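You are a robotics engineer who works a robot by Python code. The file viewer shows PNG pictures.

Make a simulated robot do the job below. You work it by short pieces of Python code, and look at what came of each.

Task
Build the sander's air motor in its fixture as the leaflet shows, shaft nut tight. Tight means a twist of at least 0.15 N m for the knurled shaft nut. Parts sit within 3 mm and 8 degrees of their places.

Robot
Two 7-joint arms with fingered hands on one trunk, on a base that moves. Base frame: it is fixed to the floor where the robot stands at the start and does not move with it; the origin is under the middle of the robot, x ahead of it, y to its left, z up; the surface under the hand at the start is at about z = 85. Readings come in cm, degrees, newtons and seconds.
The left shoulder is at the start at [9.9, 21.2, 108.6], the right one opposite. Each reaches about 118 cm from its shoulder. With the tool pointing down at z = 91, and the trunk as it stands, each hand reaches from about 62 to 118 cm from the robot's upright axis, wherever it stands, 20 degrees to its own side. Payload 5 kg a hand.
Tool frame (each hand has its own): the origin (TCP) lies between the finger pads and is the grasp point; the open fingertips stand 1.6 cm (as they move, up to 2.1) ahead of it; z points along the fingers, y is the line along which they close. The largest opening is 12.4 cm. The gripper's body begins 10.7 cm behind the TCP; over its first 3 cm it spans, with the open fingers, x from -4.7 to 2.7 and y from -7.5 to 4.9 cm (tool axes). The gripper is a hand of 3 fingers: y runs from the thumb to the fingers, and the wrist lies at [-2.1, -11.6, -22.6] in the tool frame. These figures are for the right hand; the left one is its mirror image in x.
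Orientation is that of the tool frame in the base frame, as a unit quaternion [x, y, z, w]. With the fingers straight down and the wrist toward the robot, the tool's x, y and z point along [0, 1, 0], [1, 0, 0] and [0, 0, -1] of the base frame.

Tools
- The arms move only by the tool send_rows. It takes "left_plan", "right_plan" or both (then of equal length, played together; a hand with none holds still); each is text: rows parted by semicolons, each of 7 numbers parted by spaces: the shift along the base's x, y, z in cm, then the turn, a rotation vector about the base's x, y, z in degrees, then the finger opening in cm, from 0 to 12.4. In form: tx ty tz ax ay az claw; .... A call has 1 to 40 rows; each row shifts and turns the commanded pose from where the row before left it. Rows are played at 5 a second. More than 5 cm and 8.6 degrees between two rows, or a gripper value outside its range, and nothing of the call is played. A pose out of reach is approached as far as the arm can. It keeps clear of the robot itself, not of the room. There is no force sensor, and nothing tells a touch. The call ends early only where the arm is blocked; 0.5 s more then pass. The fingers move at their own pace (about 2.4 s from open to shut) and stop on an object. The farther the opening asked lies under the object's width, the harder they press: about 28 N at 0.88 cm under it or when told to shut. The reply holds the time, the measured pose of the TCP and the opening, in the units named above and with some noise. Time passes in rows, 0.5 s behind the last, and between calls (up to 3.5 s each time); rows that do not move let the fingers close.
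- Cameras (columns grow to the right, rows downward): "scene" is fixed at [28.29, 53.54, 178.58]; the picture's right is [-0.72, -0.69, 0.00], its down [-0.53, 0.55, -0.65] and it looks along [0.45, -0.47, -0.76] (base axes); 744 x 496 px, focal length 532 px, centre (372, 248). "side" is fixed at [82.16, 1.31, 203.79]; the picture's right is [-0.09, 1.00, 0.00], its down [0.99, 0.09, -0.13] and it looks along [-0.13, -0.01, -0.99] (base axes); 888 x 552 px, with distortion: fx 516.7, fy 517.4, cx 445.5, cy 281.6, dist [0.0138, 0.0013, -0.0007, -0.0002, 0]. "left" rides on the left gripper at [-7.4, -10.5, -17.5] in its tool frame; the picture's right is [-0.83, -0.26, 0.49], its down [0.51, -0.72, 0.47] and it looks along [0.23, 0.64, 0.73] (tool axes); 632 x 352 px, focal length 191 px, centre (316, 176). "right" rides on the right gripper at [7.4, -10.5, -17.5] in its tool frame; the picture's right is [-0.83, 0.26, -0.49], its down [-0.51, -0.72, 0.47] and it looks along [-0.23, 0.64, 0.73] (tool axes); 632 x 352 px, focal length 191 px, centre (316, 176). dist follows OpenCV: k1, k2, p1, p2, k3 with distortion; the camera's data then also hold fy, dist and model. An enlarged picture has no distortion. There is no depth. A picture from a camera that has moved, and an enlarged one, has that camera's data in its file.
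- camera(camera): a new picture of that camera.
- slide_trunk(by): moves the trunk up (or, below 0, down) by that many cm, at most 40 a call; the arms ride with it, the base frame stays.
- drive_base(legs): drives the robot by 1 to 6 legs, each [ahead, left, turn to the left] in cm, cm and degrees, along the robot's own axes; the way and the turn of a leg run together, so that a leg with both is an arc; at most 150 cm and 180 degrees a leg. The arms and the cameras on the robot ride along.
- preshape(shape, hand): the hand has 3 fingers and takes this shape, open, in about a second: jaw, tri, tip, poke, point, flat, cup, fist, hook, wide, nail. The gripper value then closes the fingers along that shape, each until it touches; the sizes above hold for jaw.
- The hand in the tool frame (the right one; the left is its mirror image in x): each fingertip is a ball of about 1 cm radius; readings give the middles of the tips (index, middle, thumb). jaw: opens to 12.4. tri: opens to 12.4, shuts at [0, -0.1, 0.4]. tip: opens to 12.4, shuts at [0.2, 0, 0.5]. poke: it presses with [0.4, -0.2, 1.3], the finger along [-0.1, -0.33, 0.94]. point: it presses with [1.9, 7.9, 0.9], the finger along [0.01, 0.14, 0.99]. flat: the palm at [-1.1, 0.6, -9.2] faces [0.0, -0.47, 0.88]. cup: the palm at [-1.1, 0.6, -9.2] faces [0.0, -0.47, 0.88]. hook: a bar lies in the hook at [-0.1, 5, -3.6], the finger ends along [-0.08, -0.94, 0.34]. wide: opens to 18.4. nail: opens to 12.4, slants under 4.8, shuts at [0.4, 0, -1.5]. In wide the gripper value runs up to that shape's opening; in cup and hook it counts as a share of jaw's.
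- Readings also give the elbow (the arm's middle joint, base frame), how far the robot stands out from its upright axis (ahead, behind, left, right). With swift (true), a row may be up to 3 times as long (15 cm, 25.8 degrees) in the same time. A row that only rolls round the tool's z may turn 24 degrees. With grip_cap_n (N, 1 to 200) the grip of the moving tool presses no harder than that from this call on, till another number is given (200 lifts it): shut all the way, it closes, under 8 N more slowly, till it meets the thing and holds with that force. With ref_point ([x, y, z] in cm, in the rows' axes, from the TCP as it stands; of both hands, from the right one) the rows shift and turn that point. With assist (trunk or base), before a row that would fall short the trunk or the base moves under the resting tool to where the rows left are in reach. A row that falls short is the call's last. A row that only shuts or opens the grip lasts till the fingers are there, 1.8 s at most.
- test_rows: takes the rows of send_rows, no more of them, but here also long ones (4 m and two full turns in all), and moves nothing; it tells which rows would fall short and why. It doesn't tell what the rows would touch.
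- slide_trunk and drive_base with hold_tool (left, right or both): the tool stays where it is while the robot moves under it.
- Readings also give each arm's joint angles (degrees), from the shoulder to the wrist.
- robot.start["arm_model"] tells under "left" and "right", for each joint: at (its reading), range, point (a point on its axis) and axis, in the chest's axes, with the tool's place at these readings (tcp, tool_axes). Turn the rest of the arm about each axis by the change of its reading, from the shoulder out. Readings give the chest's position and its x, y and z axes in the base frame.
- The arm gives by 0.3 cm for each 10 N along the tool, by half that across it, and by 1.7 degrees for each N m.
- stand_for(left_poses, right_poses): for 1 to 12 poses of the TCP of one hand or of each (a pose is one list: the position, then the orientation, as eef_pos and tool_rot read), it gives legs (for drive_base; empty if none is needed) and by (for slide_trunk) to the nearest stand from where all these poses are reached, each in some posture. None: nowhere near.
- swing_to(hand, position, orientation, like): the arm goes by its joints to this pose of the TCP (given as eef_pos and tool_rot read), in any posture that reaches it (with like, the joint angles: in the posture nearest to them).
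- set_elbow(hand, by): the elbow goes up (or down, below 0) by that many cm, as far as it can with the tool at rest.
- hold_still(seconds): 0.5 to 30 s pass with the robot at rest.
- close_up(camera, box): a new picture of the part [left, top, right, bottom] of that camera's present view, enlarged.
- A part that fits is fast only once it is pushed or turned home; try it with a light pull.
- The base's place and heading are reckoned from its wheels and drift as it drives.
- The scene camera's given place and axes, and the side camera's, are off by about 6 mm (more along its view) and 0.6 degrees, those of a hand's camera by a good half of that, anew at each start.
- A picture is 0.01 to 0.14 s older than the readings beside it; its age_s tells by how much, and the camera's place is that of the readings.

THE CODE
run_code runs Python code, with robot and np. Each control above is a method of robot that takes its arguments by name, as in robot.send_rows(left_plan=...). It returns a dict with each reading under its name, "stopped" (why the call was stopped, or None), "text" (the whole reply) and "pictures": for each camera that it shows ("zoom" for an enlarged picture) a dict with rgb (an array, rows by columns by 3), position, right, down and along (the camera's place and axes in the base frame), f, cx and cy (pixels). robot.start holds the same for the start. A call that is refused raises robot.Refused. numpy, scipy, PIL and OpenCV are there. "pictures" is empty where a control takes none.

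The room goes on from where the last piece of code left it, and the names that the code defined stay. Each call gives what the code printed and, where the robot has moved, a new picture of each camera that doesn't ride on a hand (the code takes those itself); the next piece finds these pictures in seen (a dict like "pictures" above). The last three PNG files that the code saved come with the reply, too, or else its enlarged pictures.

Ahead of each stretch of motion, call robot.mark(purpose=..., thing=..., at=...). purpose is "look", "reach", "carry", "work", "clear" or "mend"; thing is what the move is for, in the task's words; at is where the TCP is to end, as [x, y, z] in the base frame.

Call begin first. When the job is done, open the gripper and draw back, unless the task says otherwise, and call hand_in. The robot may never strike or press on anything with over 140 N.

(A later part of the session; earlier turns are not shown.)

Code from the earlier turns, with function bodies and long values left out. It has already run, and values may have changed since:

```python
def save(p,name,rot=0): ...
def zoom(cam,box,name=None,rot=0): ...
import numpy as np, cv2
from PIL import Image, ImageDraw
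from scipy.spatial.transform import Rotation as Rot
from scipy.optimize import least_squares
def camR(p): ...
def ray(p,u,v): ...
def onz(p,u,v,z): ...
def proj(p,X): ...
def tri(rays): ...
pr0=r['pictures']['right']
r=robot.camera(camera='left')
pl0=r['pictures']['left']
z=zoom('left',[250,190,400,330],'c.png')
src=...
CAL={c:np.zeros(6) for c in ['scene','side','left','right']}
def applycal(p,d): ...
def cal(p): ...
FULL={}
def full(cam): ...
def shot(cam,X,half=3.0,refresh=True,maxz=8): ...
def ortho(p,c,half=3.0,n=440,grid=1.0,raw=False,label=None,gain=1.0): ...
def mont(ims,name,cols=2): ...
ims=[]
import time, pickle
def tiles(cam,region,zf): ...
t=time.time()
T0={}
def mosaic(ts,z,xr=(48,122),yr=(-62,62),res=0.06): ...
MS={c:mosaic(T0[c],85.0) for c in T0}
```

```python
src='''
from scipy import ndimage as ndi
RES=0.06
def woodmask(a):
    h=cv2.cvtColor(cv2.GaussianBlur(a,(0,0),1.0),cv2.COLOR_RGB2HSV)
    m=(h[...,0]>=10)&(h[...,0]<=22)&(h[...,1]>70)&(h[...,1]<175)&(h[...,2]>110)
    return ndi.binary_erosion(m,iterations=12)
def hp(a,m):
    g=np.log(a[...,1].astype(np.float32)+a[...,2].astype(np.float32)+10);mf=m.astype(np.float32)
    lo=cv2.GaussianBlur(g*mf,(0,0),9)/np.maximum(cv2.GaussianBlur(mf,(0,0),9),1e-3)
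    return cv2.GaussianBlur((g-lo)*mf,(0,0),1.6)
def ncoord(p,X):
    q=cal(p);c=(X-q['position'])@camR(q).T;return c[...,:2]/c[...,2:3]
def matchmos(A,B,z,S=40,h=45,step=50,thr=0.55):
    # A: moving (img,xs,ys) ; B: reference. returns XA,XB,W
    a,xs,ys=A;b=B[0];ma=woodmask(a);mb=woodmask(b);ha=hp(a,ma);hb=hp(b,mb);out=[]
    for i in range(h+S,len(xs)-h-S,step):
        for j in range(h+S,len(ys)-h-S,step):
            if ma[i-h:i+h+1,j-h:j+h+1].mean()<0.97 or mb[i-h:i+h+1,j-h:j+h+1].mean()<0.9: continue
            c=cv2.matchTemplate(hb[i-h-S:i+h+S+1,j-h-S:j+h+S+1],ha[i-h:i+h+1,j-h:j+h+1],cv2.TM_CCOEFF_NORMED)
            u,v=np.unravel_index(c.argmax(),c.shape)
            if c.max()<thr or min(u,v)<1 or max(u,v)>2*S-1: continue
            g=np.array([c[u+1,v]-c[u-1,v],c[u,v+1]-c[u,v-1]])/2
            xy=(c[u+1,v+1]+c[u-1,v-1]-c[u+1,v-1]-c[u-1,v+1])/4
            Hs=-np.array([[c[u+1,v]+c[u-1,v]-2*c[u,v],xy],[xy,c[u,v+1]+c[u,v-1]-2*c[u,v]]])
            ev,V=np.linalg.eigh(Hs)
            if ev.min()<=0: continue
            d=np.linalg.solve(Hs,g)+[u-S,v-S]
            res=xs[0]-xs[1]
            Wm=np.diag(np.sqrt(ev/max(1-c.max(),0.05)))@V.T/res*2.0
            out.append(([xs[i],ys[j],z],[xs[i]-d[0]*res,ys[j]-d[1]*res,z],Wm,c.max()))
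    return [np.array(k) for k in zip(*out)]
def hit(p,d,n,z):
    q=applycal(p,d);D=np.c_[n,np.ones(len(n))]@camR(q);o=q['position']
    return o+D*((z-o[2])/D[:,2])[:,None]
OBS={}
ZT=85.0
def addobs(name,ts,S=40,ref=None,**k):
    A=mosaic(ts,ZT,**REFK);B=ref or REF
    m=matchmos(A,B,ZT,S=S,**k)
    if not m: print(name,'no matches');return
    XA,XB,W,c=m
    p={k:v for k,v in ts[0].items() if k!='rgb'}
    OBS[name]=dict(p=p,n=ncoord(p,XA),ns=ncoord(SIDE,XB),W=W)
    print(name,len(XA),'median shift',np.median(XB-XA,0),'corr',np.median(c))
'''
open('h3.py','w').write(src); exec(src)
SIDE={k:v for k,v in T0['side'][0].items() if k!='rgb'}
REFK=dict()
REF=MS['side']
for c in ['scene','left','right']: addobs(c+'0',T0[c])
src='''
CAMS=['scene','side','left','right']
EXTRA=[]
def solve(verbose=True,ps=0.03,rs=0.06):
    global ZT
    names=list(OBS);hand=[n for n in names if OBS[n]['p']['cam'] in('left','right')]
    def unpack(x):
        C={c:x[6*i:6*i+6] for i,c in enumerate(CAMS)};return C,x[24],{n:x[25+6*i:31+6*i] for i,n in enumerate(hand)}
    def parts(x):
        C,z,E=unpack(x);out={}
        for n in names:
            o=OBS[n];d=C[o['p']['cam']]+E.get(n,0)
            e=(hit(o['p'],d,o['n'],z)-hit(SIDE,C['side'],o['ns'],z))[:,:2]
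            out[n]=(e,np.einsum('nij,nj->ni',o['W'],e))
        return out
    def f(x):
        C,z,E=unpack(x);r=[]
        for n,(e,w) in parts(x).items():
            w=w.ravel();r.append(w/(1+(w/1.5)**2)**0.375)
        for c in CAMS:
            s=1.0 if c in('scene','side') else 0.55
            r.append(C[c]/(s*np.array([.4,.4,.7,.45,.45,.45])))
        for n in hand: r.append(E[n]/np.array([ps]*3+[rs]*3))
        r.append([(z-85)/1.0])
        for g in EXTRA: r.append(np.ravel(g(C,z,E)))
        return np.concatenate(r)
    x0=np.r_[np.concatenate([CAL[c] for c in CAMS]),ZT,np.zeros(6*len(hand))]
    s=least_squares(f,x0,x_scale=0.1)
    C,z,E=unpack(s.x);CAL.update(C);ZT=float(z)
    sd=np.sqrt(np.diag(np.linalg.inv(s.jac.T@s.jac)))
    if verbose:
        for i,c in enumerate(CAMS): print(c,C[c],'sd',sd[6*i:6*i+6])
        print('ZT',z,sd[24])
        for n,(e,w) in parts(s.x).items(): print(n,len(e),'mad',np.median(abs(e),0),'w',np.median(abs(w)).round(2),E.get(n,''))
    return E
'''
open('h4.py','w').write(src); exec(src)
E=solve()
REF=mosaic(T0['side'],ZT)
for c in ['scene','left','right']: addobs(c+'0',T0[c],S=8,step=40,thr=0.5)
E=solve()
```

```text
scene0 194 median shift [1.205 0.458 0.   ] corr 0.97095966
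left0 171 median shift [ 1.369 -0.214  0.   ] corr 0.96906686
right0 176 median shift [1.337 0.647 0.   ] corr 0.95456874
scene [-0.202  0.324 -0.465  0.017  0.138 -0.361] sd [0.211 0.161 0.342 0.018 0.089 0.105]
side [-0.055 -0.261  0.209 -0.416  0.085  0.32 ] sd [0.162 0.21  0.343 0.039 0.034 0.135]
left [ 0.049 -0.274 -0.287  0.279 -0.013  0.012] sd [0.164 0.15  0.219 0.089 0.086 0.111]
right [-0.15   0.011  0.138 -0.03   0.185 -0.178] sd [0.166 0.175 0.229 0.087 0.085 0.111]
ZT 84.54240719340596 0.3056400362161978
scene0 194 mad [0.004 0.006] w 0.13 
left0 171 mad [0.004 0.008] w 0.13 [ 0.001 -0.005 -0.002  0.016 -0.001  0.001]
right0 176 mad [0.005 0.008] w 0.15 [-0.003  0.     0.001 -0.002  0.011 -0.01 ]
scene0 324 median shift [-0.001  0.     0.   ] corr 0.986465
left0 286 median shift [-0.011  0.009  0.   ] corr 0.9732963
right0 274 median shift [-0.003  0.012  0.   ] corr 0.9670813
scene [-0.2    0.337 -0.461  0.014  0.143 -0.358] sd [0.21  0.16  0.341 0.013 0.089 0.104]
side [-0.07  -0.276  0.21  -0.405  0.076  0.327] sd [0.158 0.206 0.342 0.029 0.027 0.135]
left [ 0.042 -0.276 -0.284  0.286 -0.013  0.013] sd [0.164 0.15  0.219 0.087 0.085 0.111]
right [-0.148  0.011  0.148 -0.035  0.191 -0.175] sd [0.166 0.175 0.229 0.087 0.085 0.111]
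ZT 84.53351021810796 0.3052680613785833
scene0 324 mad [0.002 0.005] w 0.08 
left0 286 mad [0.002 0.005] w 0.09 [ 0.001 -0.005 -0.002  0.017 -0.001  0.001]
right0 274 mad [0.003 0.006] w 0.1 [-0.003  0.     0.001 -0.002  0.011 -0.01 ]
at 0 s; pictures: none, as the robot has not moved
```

```python
def multi(c,half=3.0,cams=('side','scene','left','right'),name='a.png',n=440,grid=1.0,gain=1.0,cols=2):
    ps=[shot(k,c,half*1.3) for k in cams]
    mont([ortho(p,c,half,n=n,grid=grid,gain=gain) for p in ps],name,cols); return ps
def tri2(obs):
    # obs: (pic, x, y, z) apparent places in plan views
    rs=[]
    for p,x,y,z in obs:
        o=cal(p)['position'];d=np.array([x,y,z])-o;rs.append((o,d/np.linalg.norm(d)))
    return tri(rs)
PF=multi([70.3,4.5,86.5],4.5,n=480)
PS=multi([66,-16.5,86.5],6,name='b.png',cams=('side','scene','right'),n=480)
```

```text
at 0 s; pictures: a.png, b.png
```

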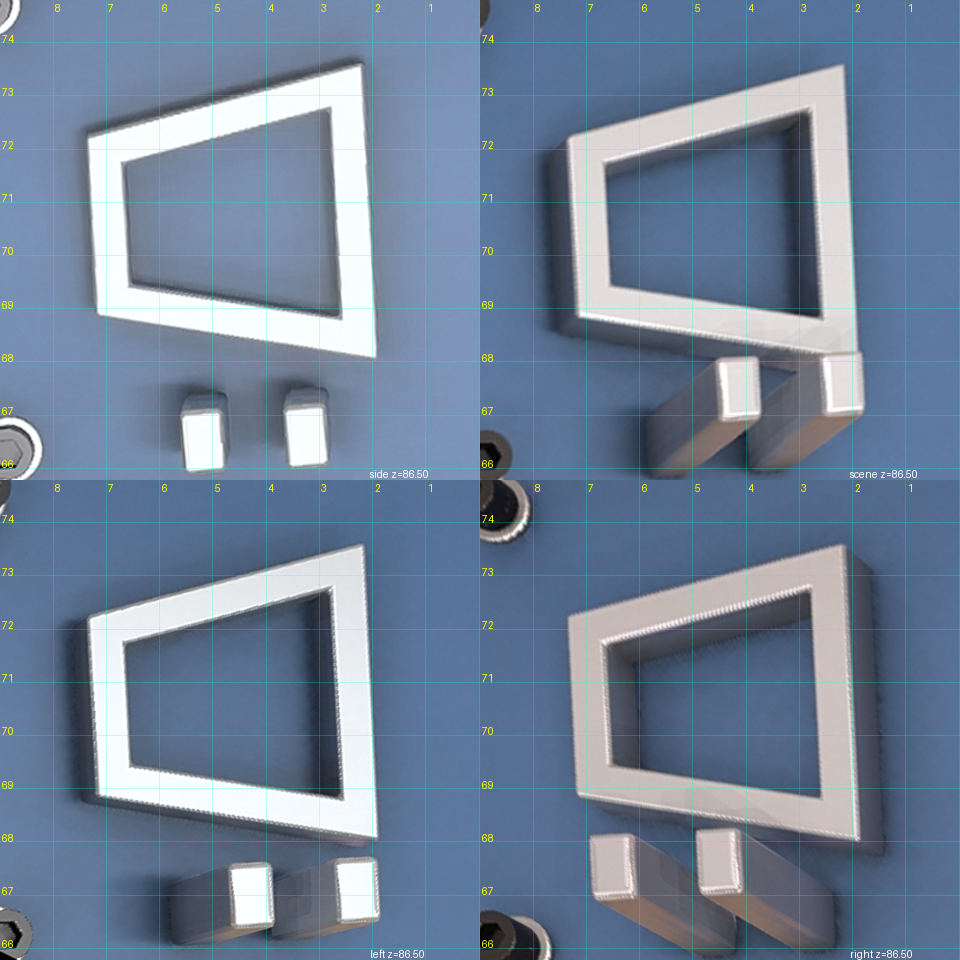

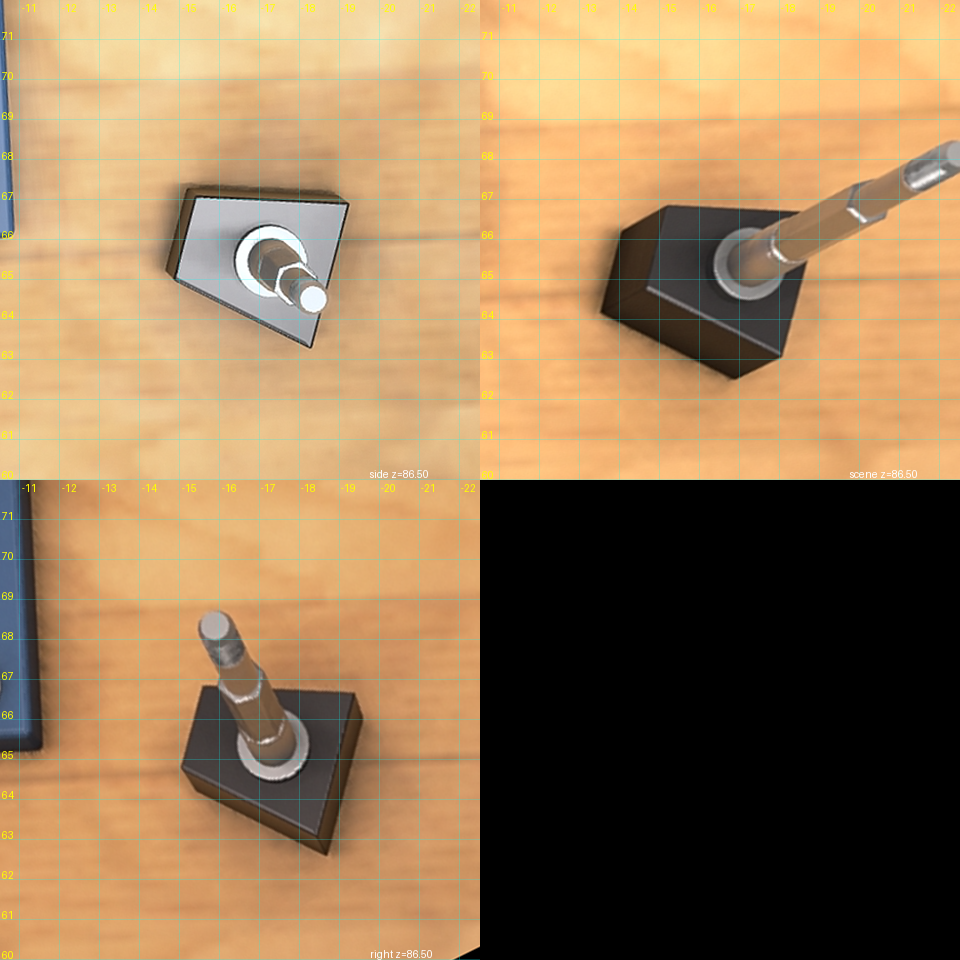

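```python
src='''
class Sheet:
    def __init__(s,ps,c,half,n=440,cols=2,name='a.png',grid=1.0,gain=1.0,draw=None):
        s.ps,s.c,s.half,s.n,s.cols=ps,np.array(c,float),half,n,cols
        if name:
            ims=[ortho(p,c,half,n=n,grid=grid,gain=gain) for p in ps]
            if draw is not None:
                for p,im in zip(ps,ims):
                    d=ImageDraw.Draw(im);o=cal(p)['position']
                    for cur in draw:
                        cur=np.atleast_2d(cur);A=o+(cur-o)*((c[2]-o[2])/(cur[:,2]-o[2]))[:,None]
                        uv=np.c_[(c[1]+half-A[:,1]),(c[0]+half-A[:,0])]/(2*half)*(n-1)
                        if len(uv)==1: u,v=uv[0]; d.line([u-4,v,u+4,v],fill=(0,255,0)); d.line([u,v-4,u,v+4],fill=(0,255,0))
                        else:
                            for u,v in uv: d.point([u,v],fill=(0,255,0))
            mont(ims,name,cols)
    def app(s,u,v):
        k=int(v//s.n)*s.cols+int(u//s.n);u%=s.n;v%=s.n
        return s.ps[k],np.array([s.c[0]+s.half-v/(s.n-1)*2*s.half,s.c[1]+s.half-u/(s.n-1)*2*s.half,s.c[2]])
    def ray(s,u,v):
        p,X=s.app(u,v);o=cal(p)['position'];d=X-o;return o,d/np.linalg.norm(d)
    def tri(s,*uv):
        X,e=tri([s.ray(*k) for k in uv]);return X,np.round(e,3)
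    def onz(s,u,v,z):
        o,d=s.ray(u,v);return o+d*(z-o[2])/d[2]
def sheet(c,half=3.0,cams=('side','scene','left','right'),**k):
    return Sheet([shot(q,c,half*1.3) for q in cams],c,half,**k)
def circ(c,r,n=90):
    a=np.linspace(0,2*np.pi,n,endpoint=False);return np.c_[c[0]+r*np.cos(a),c[1]+r*np.sin(a),np.full(n,float(c[2]))]
'''
open('h5.py','w').write(src); exec(src)
S=Sheet(PF,[70.3,4.5,86.5],4.5,n=480,name=None)
print('outer',S.tri((362,64),(843,66),(362,545),(845,545)),S.tri((376,357),(377,838),(860,839)))
print('inner',S.tri((122,162),(605,162),(124,642),(606,643)),S.tri((331,108),(812,108),(332,587),(812,586)),S.tri((342,319),(823,319),(343,800),(822,799)),S.tri((129,285),(610,286),(131,766),(611,765)))
print('posts',S.tri((204,438),(739,388),(251,895),(613,865)),S.tri((307,434),(843,383),(357,890),(719,860)))
S=Sheet(PS,[66,-16.5,86.5],6,n=480,name=None)
print('block',S.tri((196,197),(667,206),(203,686)),S.tri((349,203),(355,693)),S.tri((311,348),(783,356),(319,837)),S.tri((175,279),(647,288),(182,768)))
print('top',S.tri((313,299),(952,154),(215,625)))
print('collar',S.tri((271,260),(750,263),(273,744)))
print('hex top',S.tri((296,283),(868,200),(241,680)))
print('hex low',S.tri((787,244),(262,724)))
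S1=sheet([61.5,-34,87],4,cams=('side','scene','right'),n=480,name='a.png')
S2=sheet([90.5,-42.5,85.7],4.5,cams=('side','scene','right'),n=480,name='b.png')
S3=sheet([76,-38,91],12,cams=('side','scene','right'),n=520,name='c.png',gain=1.4)
```

```text
outer (array([73.59 ,  2.176, 86.464]), array([0.023, 0.021, 0.003, 0.014])) (array([68.083,  1.91 , 86.449]), array([0.026, 0.018, 0.013]))
inner (array([71.756,  6.67 , 86.488]), array([0.039, 0.022, 0.005, 0.022])) (array([72.782,  2.766, 86.508]), array([0.018, 0.014, 0.005, 0.023])) (array([68.798,  2.566, 86.514]), array([0.013, 0.003, 0.014, 0.002])) (array([69.438,  6.553, 86.494]), array([0.025, 0.008, 0.019, 0.014]))
posts (array([66.768,  5.106, 88.272]), array([0.033, 0.021, 0.017, 0.012])) (array([66.852,  3.197, 88.284]), array([0.025, 0.019, 0.013, 0.008]))
block (array([ 67.012, -15.481,  86.094]), array([0.014, 0.007, 0.008])) (array([ 66.857, -19.325,  86.043]), array([0.003, 0.003])) (array([ 63.217, -18.396,  86.082]), array([0.035, 0.025, 0.03 ])) (array([ 64.942, -14.956,  86.109]), array([0.022, 0.016, 0.009]))
top (array([ 65.464, -17.291,  92.636]), array([0.051, 0.044, 0.029]))
collar (array([ 65.45 , -17.32 ,  86.394]), array([0.025, 0.02 , 0.021]))
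hex top (array([ 65.44 , -17.314,  90.112]), array([0.013, 0.024, 0.018]))
hex low (array([ 65.419, -17.294,  87.645]), array([0.001, 0.001]))
at 0 s; pictures: a.png, b.png, c.png
```

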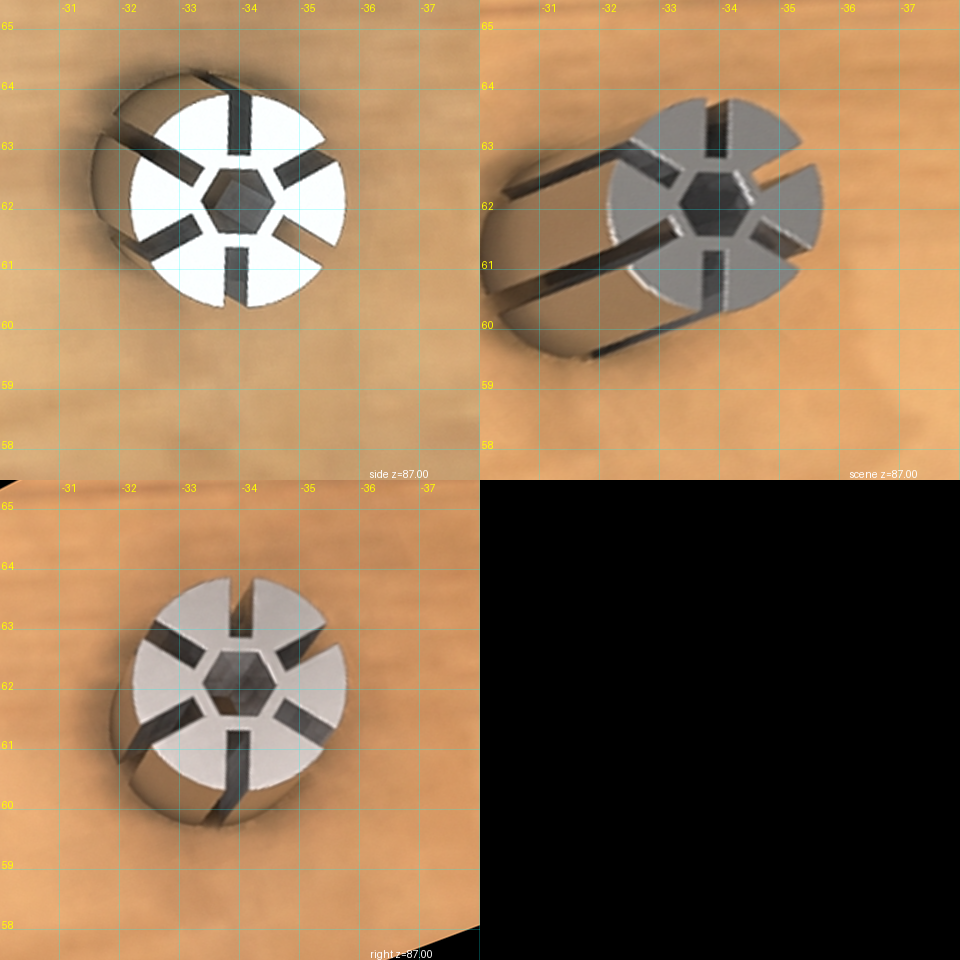

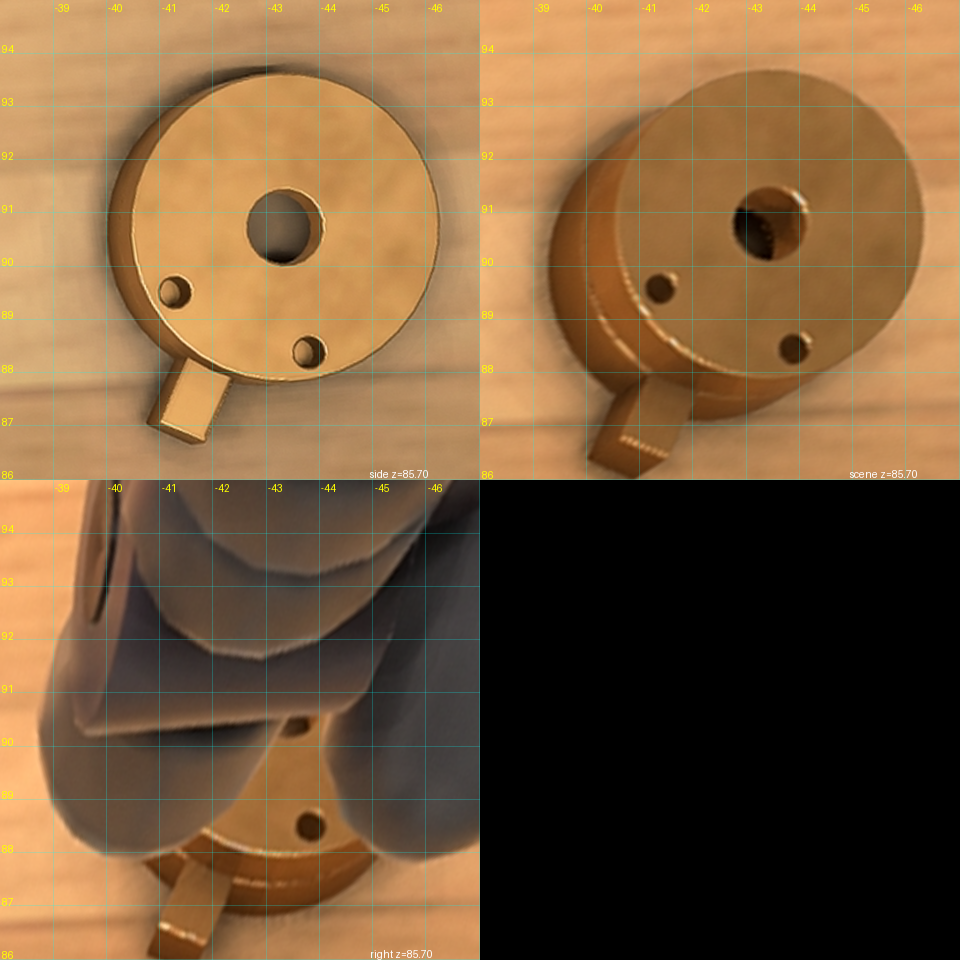

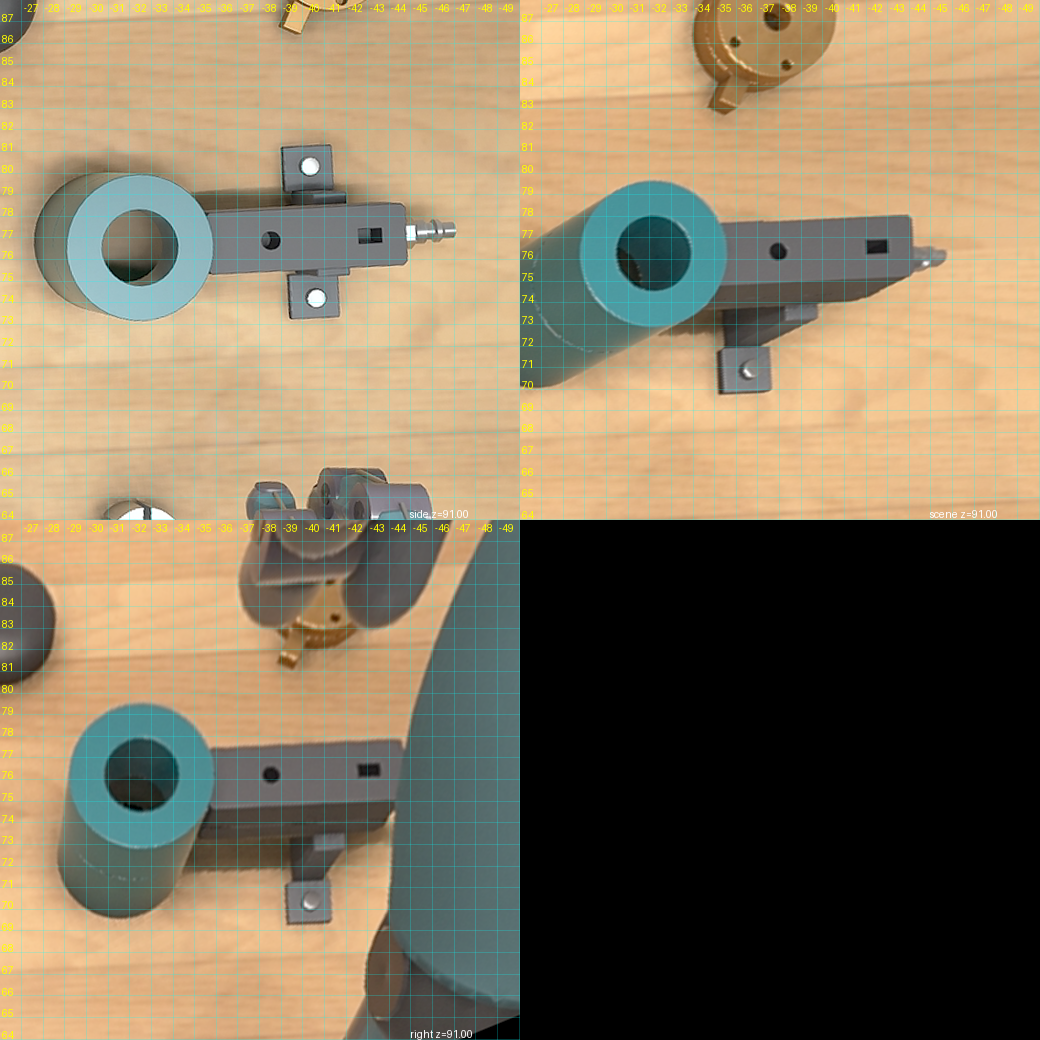

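```python
print('rotor',S1.tri((238,201),(716,204),(239,684)))
print('plate',S2.tri((286,226),(770,223)),S2.tri((175,292),(661,288)),S2.tri((310,352),(795,348),(311,826)),S2.tri((183,432),(644,446),(184,935)))
print('housing',S3.tri((140,247),(653,253),(141,775)),S3.tri((271,240),(779,251),(271,775)),S3.tri((370,235),(877,246),(369,770)),S3.tri((406,204),(911,216),(401,740)),S3.tri((408,263),(913,274)))
S1=sheet([57.5,7.5,87],5,n=500,name='a.png',gain=1.3)
S2=sheet([57.5,-2,87],5.5,cams=('side','scene','right'),n=500,name='b.png',gain=1.3)
```

```text
rotor (array([ 62.123, -34.007,  86.922]), array([0.01 , 0.007, 0.005]))
plate (array([ 90.743, -43.338,  85.803]), array([0.004, 0.004])) (array([ 89.497, -41.242,  85.847]), array([0.009, 0.009])) (array([ 88.378, -43.782,  85.828]), array([0.006, 0.001, 0.004])) (array([ 86.926, -41.638,  85.172]), array([0.022, 0.031, 0.024]))
housing (array([ 76.557, -32.614,  90.53 ]), array([0.002, 0.002, 0.   ])) (array([ 76.854, -38.844,  90.151]), array([0.016, 0.017, 0.013])) (array([ 77.098, -43.472,  90.125]), array([0.017, 0.01 , 0.02 ])) (array([ 78.54 , -45.087,  90.096]), array([0.052, 0.015, 0.059])) (array([ 75.808, -45.223,  90.084]), array([0.026, 0.026]))
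at 0 s; pictures: a.png, b.png
```

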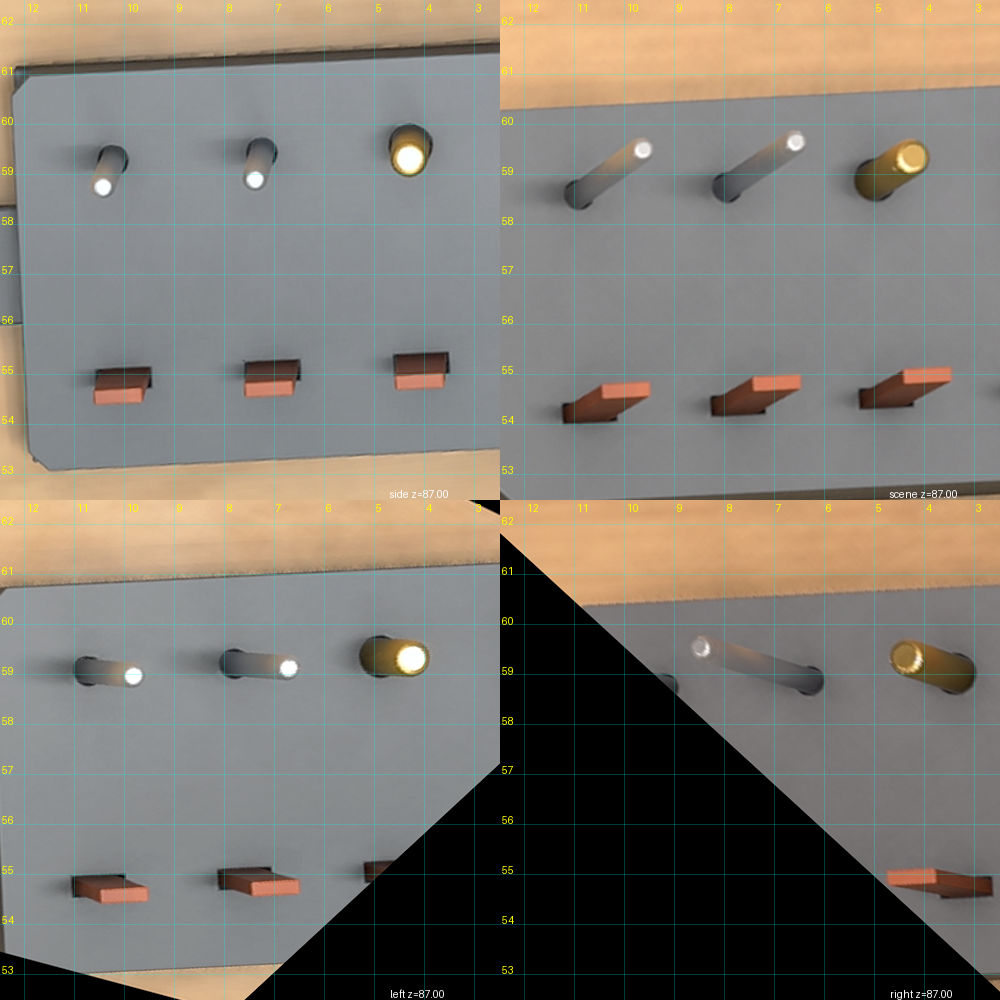

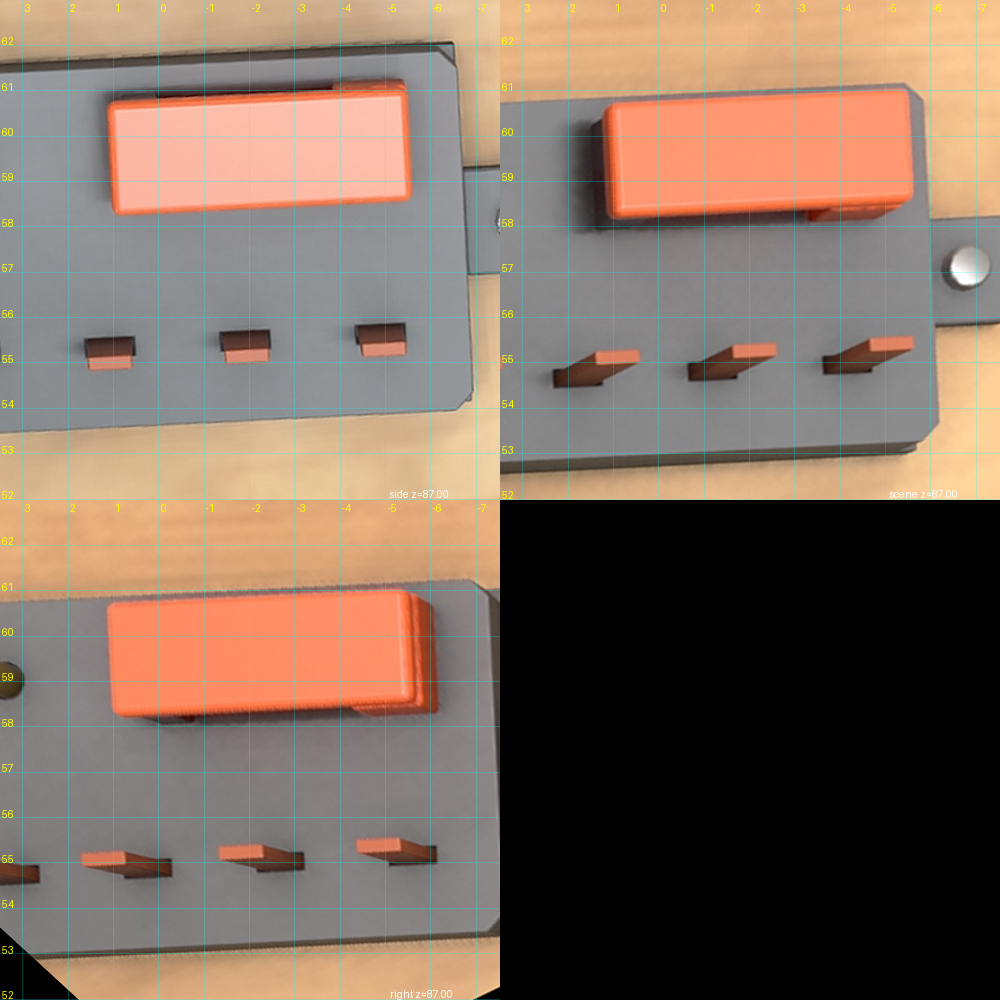

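```python
print('pin1',S1.tri((103,187),(643,149),(133,676)),'base',S1.tri((112,160),(579,195),(88,671)))
print('pin2',S1.tri((255,180),(796,142),(289,668),(701,647)),'base',S1.tri((261,153),(727,188),(235,664),(809,680)))
print('valve',S1.tri((409,159),(911,157),(411,658),(907,657)))
print('vanes',S1.tri((118,396),(626,390),(124,895)),S1.tri((269,389),(777,382),(275,887)),S1.tri((420,381),(927,375),(912,877)))
print(S2.tri((110,362),(617,357),(103,858)),S2.tri((247,355),(755,350),(241,852)),S2.tri((383,349),(891,343),(379,845)))
print('lever',S2.tri((109,102),(606,105),(108,604)),S2.tri((405,91),(908,90),(409,590)),S2.tri((410,199),(912,201),(414,701)),S2.tri((114,214),(612,218),(114,715)))
ims=[];SH={}
for nm,c,h,cams in [('rb',[61.3,36.4,85.33],2.2,('side','left')),('nut',[81.3,39.2,85.5],2.2,('side','left')),('bb',[92.2,4,85.2],2.2,('side','left'))]:
    s=sheet(c,h,cams=cams,n=360,name=None);SH[nm]=s
    ims+=[ortho(p,c,h,n=360,grid=.5) for p in s.ps]
mont(ims,'a.png')
S3=sheet([111.6,4,85.5],4,n=440,name='b.png')
S4=sheet([88.2,-26,85.5],4.5,cams=('side','scene','right','left'),n=440,name='c.png',gain=1.6)
```

```text
pin1 (array([59.028, 10.324, 88.414]), array([0.005, 0.004, 0.006])) base (array([59.031, 10.333, 85.739]), array([0.027, 0.021, 0.01 ]))
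pin2 (array([59.178,  7.301, 88.41 ]), array([0.016, 0.01 , 0.004, 0.018])) base (array([59.18 ,  7.31 , 85.728]), array([0.027, 0.021, 0.019, 0.018]))
valve (array([59.333,  4.298, 87.067]), array([0.007, 0.002, 0.004, 0.005]))
vanes (array([54.617, 10.107, 87.26 ]), array([0.011, 0.011, 0.003])) (array([54.771,  7.094, 87.268]), array([0.004, 0.008, 0.01 ])) (array([54.916,  4.074, 87.233]), array([0.005, 0.003, 0.004]))
(array([55.069,  1.069, 87.243]), array([0.009, 0.013, 0.004])) (array([55.215, -1.953, 87.247]), array([0.022, 0.015, 0.011])) (array([55.362, -4.955, 87.232]), array([0.024, 0.014, 0.016]))
lever (array([60.722,  1.123, 86.95 ]), array([0.033, 0.019, 0.024])) (array([61.01 , -5.475, 86.993]), array([0.05 , 0.02 , 0.036])) (array([58.589, -5.582, 86.949]), array([0.043, 0.029, 0.019])) (array([58.252,  0.998, 86.946]), array([0.022, 0.038, 0.027]))
at 0 s; pictures: a.png, b.png, c.png
```

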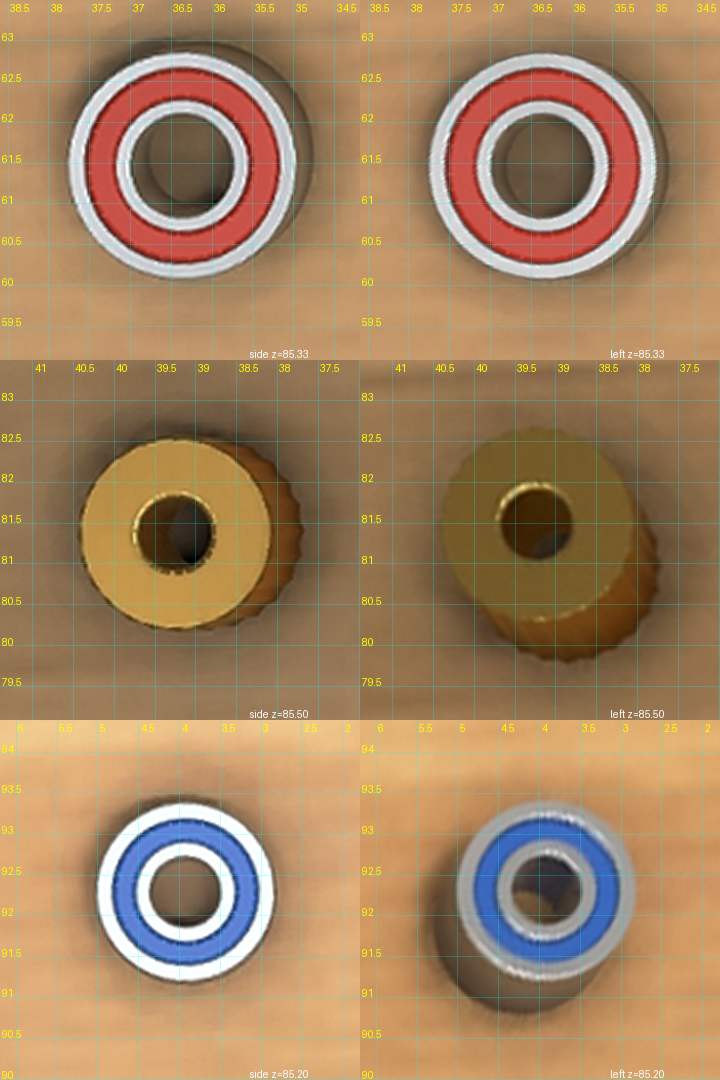

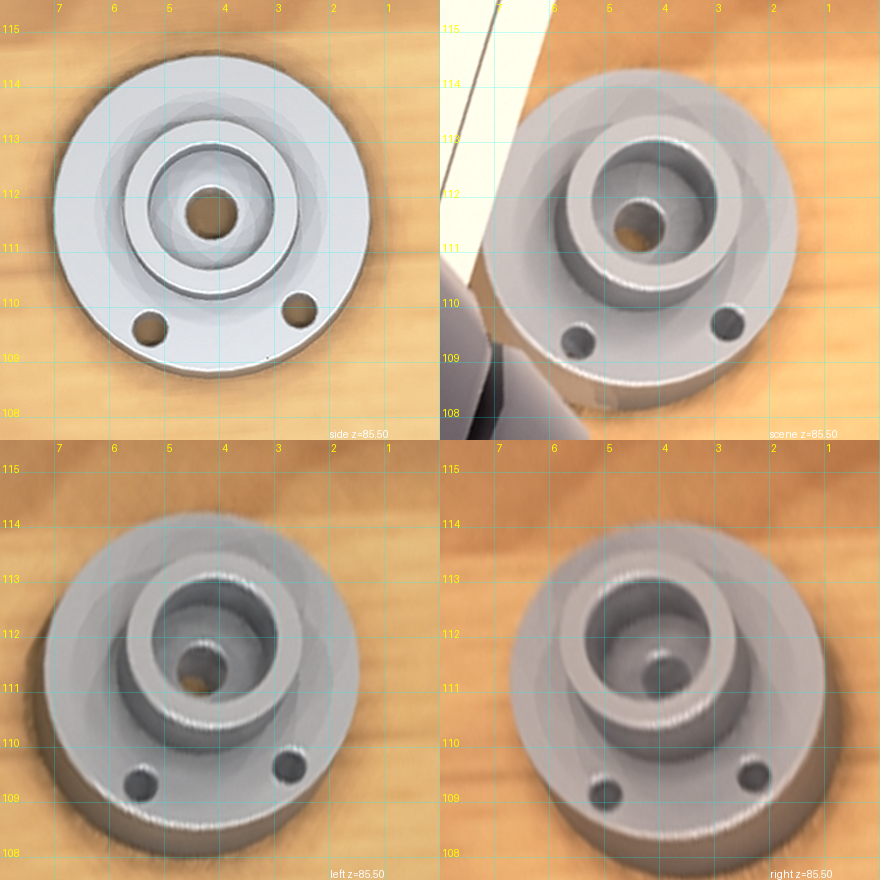

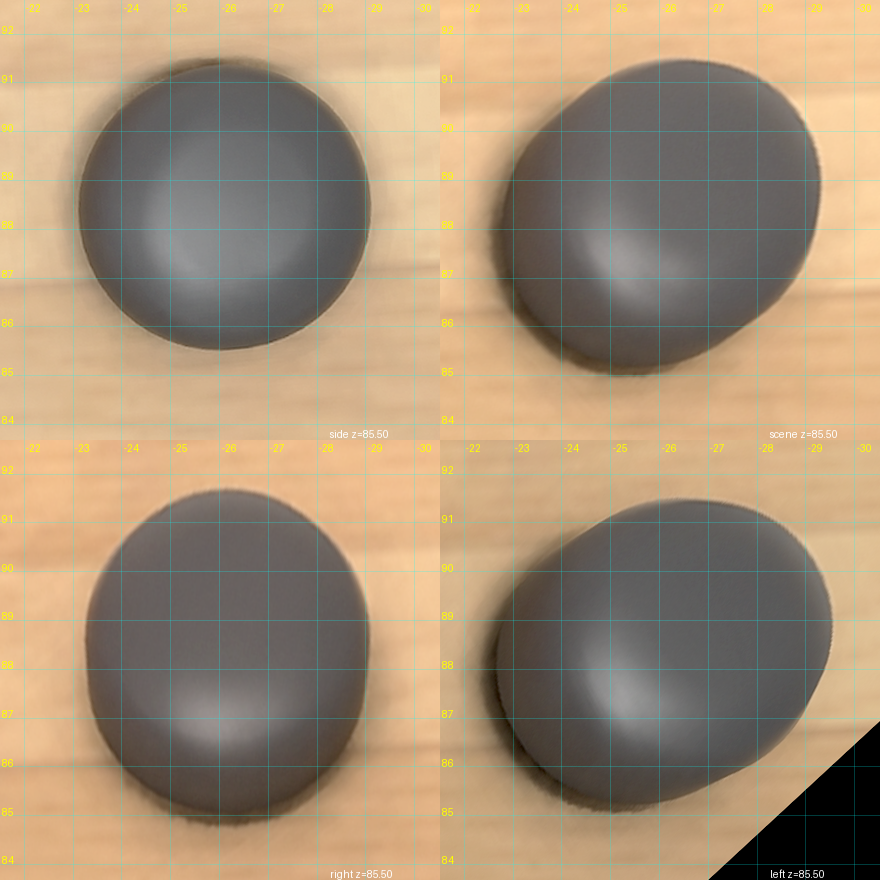

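```python
print('rb',SH['rb'].onz(182,166,85.33),SH['rb'].onz(543,166,85.33))
print('nut',SH['nut'].tri((176,174),(538,165)) if 0 else SH['nut'].onz(176,174,85.73),SH['nut'].onz(538,165,85.73))
print('bb',SH['bb'].onz(186,172,85.23),SH['bb'].onz(547,170,85.23))
print('rear boss',S3.tri((211,207),(654,201),(214,638),(648,637)),'holes',S3.tri((150,328),(578,342),(141,785),(605,793)),S3.tri((300,310),(728,323),(290,766),(754,775)))
src='''
R0=np.array([[0,1,0],[1,0,0],[0,0,-1.]])
def Rz(a): return Rot.from_euler('z',a,degrees=True).as_matrix()
def Rv(v): return Rot.from_rotvec(np.radians(v)).as_matrix()
def rv(R): return np.degrees(Rot.from_matrix(R).as_rotvec())
def ori(yaw,pitch=0): return Rz(yaw)@Rv([0,pitch,0])@R0
ST=dict(robot.start)
def pose(h): return np.array(ST[h+'_eef_pos'],float),Rot.from_quat(ST[h+'_tool_rot']).as_matrix()
def fmt(rows): return '; '.join(' '.join('%.4f'%v for v in r) for r in rows)
def test(h,wps,g=6):
    p,R=pose(h);rows=[]
    for q,Q in wps:
        rows.append(list(np.array(q)-p)+list(rv(Q@R.T))+[g]);p,R=np.array(q,float),Q
    return robot.test_rows(**{h+'_plan':fmt(rows)})
'''
open('h6.py','w').write(src); exec(src)
for h,q,y in [('right',[70.7,4.6,89],0),('right',[55,4,88],0),('right',[55,4,88],60),('left',[55,4,88],0),('right',[111.7,4,86],0),('left',[111.7,4,86],0)]:
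    r=test(h,[(np.array(q)+[0,0,10],ori(y)),(q,ori(y))]);print(h,q,y,r['text'])
print(r.keys())
```

```text
rb [61.465 36.369 85.33 ] [61.465 36.357 85.33 ]
nut [81.368 39.169 85.73 ] [81.374 39.15  85.73 ]
bb [92.289  3.92  85.23 ] [92.296  3.922 85.23 ]
rear boss (array([111.828,   4.151,  85.619]), array([0.03 , 0.013, 0.024, 0.025])) holes (array([109.714,   5.274,  85.114]), array([0.005, 0.01 , 0.009, 0.005])) (array([110.048,   2.535,  85.12 ]), array([0.007, 0.006, 0.01 , 0.006]))
right [70.7, 4.6, 89] 0 every row is in reach
right fingertips at the last pose, as now bent (base frame): [[77.7, 5.6, 88.6], [77.8, 3.1, 88.5], [63.4, 4.7, 88.8]]
right [55, 4, 88] 0 every row is in reach
right fingertips at the last pose, as now bent (base frame): [[62.0, 5.0, 87.6], [62.1, 2.5, 87.5], [47.7, 4.1, 87.8]]
right [55, 4, 88] 60 every row is in reach
right fingertips at the last pose, as now bent (base frame): [[57.7, 10.7, 87.6], [59.9, 9.5, 87.5], [51.3, -2.1, 87.8]]
left [55, 4, 88] 0 every row is in reach
left fingertips at the last pose, as now bent (base frame): [[62.1, 3.1, 87.6], [62.1, 5.6, 87.5], [47.8, 4.0, 87.8]]
right [111.7, 4, 86] 0 right hand would fall short: row 1, 2 (row 1: the arm is stretched; short by 1.5 cm and 0.0 degrees; the last pose is in reach with the trunk moved by -5.0 cm; with assist the robot looks for a place from which the rows are in reach)
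right fingertips at the last pose, as now bent (base frame): [[118.7, 5.0, 85.6], [118.8, 2.5, 85.5], [104.4, 4.1, 85.8]]
left [111.7, 4, 86] 0 every row is in reach
left fingertips at the last pose, as now bent (base frame): [[118.8, 3.1, 85.6], [118.8, 5.6, 85.5], [104.5, 4.0, 85.8]]
dict_keys(['stopped', 'text', 'every row is in reach', 'left fingertips at the last pose, as now bent (base frame)', 'pictures'])
at 0 s; pictures: scene, side
```

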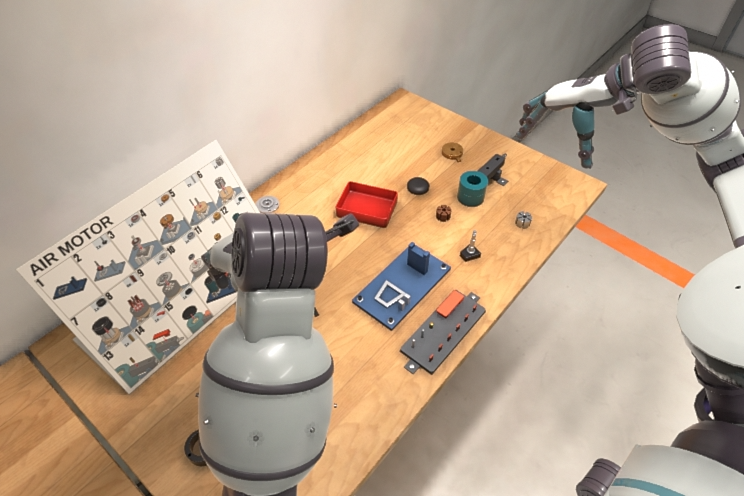

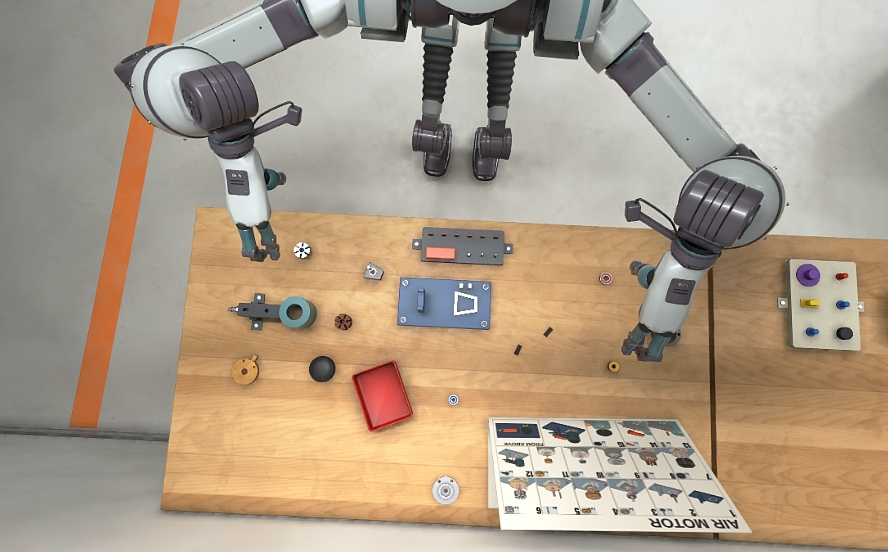

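```python
def yawscan(h,q,ys=(-120,-90,-60,-30,0,30,60,90,120,150)):
    out=[]
    for y in ys:
        r=test(h,[(np.array(q)+[0,0,8],ori(y/2)),(np.array(q)+[0,0,6],ori(y)),(q,ori(y))])
        out.append('%d:%s'%(y,'ok' if r.get('every row is in reach') is not None or 'every row is in reach' in r['text'] else 'NO'))
    print(h,q,' '.join(out))
t=time.time()
for h in ['right','left']:
    for q in [[70.7,4.6,90],[55,10,87.5],[55,-5,87.5]]: yawscan(h,q)
for q in [[65.4,-17.3,89],[62,-34,86.5],[90.7,-43.3,86],[76.5,-32.6,89]]: yawscan('right',q)
for q in [[61.5,36.4,86],[81.4,39.2,86],[73,50,86],[111.7,4,86]]: yawscan('left',q)
print(time.time()-t)
```

```text
right [70.7, 4.6, 90] -120:ok -90:ok -60:ok -30:ok 0:ok 30:ok 60:ok 90:NO 120:NO 150:NO
right [55, 10, 87.5] -120:ok -90:ok -60:ok -30:ok 0:ok 30:ok 60:ok 90:NO 120:NO 150:NO
right [55, -5, 87.5] -120:ok -90:ok -60:ok -30:ok 0:ok 30:ok 60:ok 90:NO 120:NO 150:NO
left [70.7, 4.6, 90] -120:ok -90:ok -60:ok -30:ok 0:ok 30:ok 60:ok 90:ok 120:ok 150:NO
left [55, 10, 87.5] -120:ok -90:ok -60:ok -30:ok 0:NO 30:ok 60:ok 90:NO 120:NO 150:NO
left [55, -5, 87.5] -120:ok -90:ok -60:ok -30:ok 0:ok 30:ok 60:ok 90:NO 120:NO 150:NO
right [65.4, -17.3, 89] -120:ok -90:ok -60:ok -30:ok 0:ok 30:ok 60:NO 90:NO 120:NO 150:NO
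right [62, -34, 86.5] -120:ok -90:ok -60:ok -30:ok 0:ok 30:ok 60:NO 90:NO 120:NO 150:NO
right [90.7, -43.3, 86] -120:ok -90:ok -60:ok -30:ok 0:ok 30:NO 60:NO 90:NO 120:NO 150:NO
right [76.5, -32.6, 89] -120:ok -90:ok -60:ok -30:ok 0:ok 30:ok 60:NO 90:NO 120:NO 150:NO
left [61.5, 36.4, 86] -120:ok -90:ok -60:ok -30:ok 0:ok 30:ok 60:ok 90:ok 120:ok 150:NO
left [81.4, 39.2, 86] -120:ok -90:ok -60:ok -30:ok 0:ok 30:ok 60:ok 90:ok 120:ok 150:ok
left [73, 50, 86] -120:ok -90:ok -60:ok -30:ok 0:ok 30:ok 60:ok 90:ok 120:ok 150:ok
left [111.7, 4, 86] -120:NO -90:NO -60:NO -30:NO 0:ok 30:NO 60:NO 90:NO 120:NO 150:NO
22.680238485336304
at 0 s; pictures: scene, side
```

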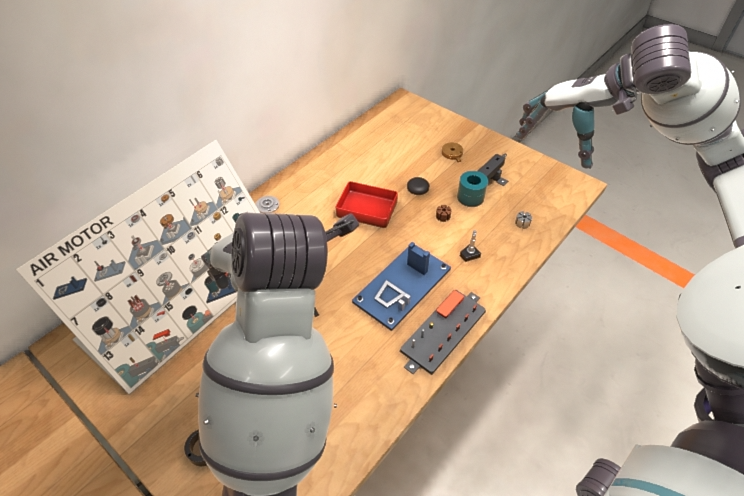

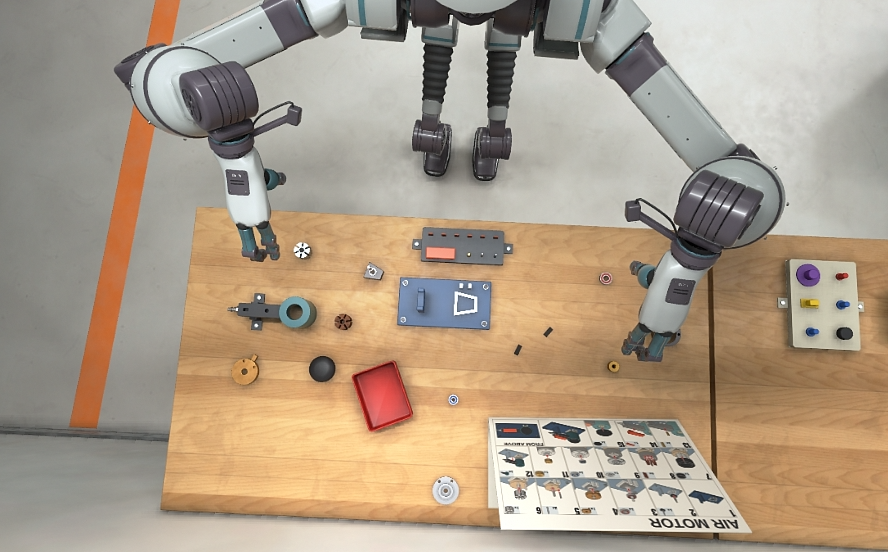

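```python
def hexa(c,af,ang,n=8):
    r=af/np.sqrt(3);V=[np.array([c[0]+r*np.cos(np.radians(ang+30+60*k)),c[1]+r*np.sin(np.radians(ang+30+60*k)),c[2]]) for k in range(7)]
    return np.concatenate([np.linspace(V[k],V[k+1],n,endpoint=False) for k in range(6)])
S1=sheet([65.45,-17.31,90.1],1.6,cams=('side','scene','right'),n=400,grid=0,cols=3,draw=[hexa([65.45,-17.31,90.1],1.0,-14.4)])
```

```text
at 0 s; pictures: a.png
```

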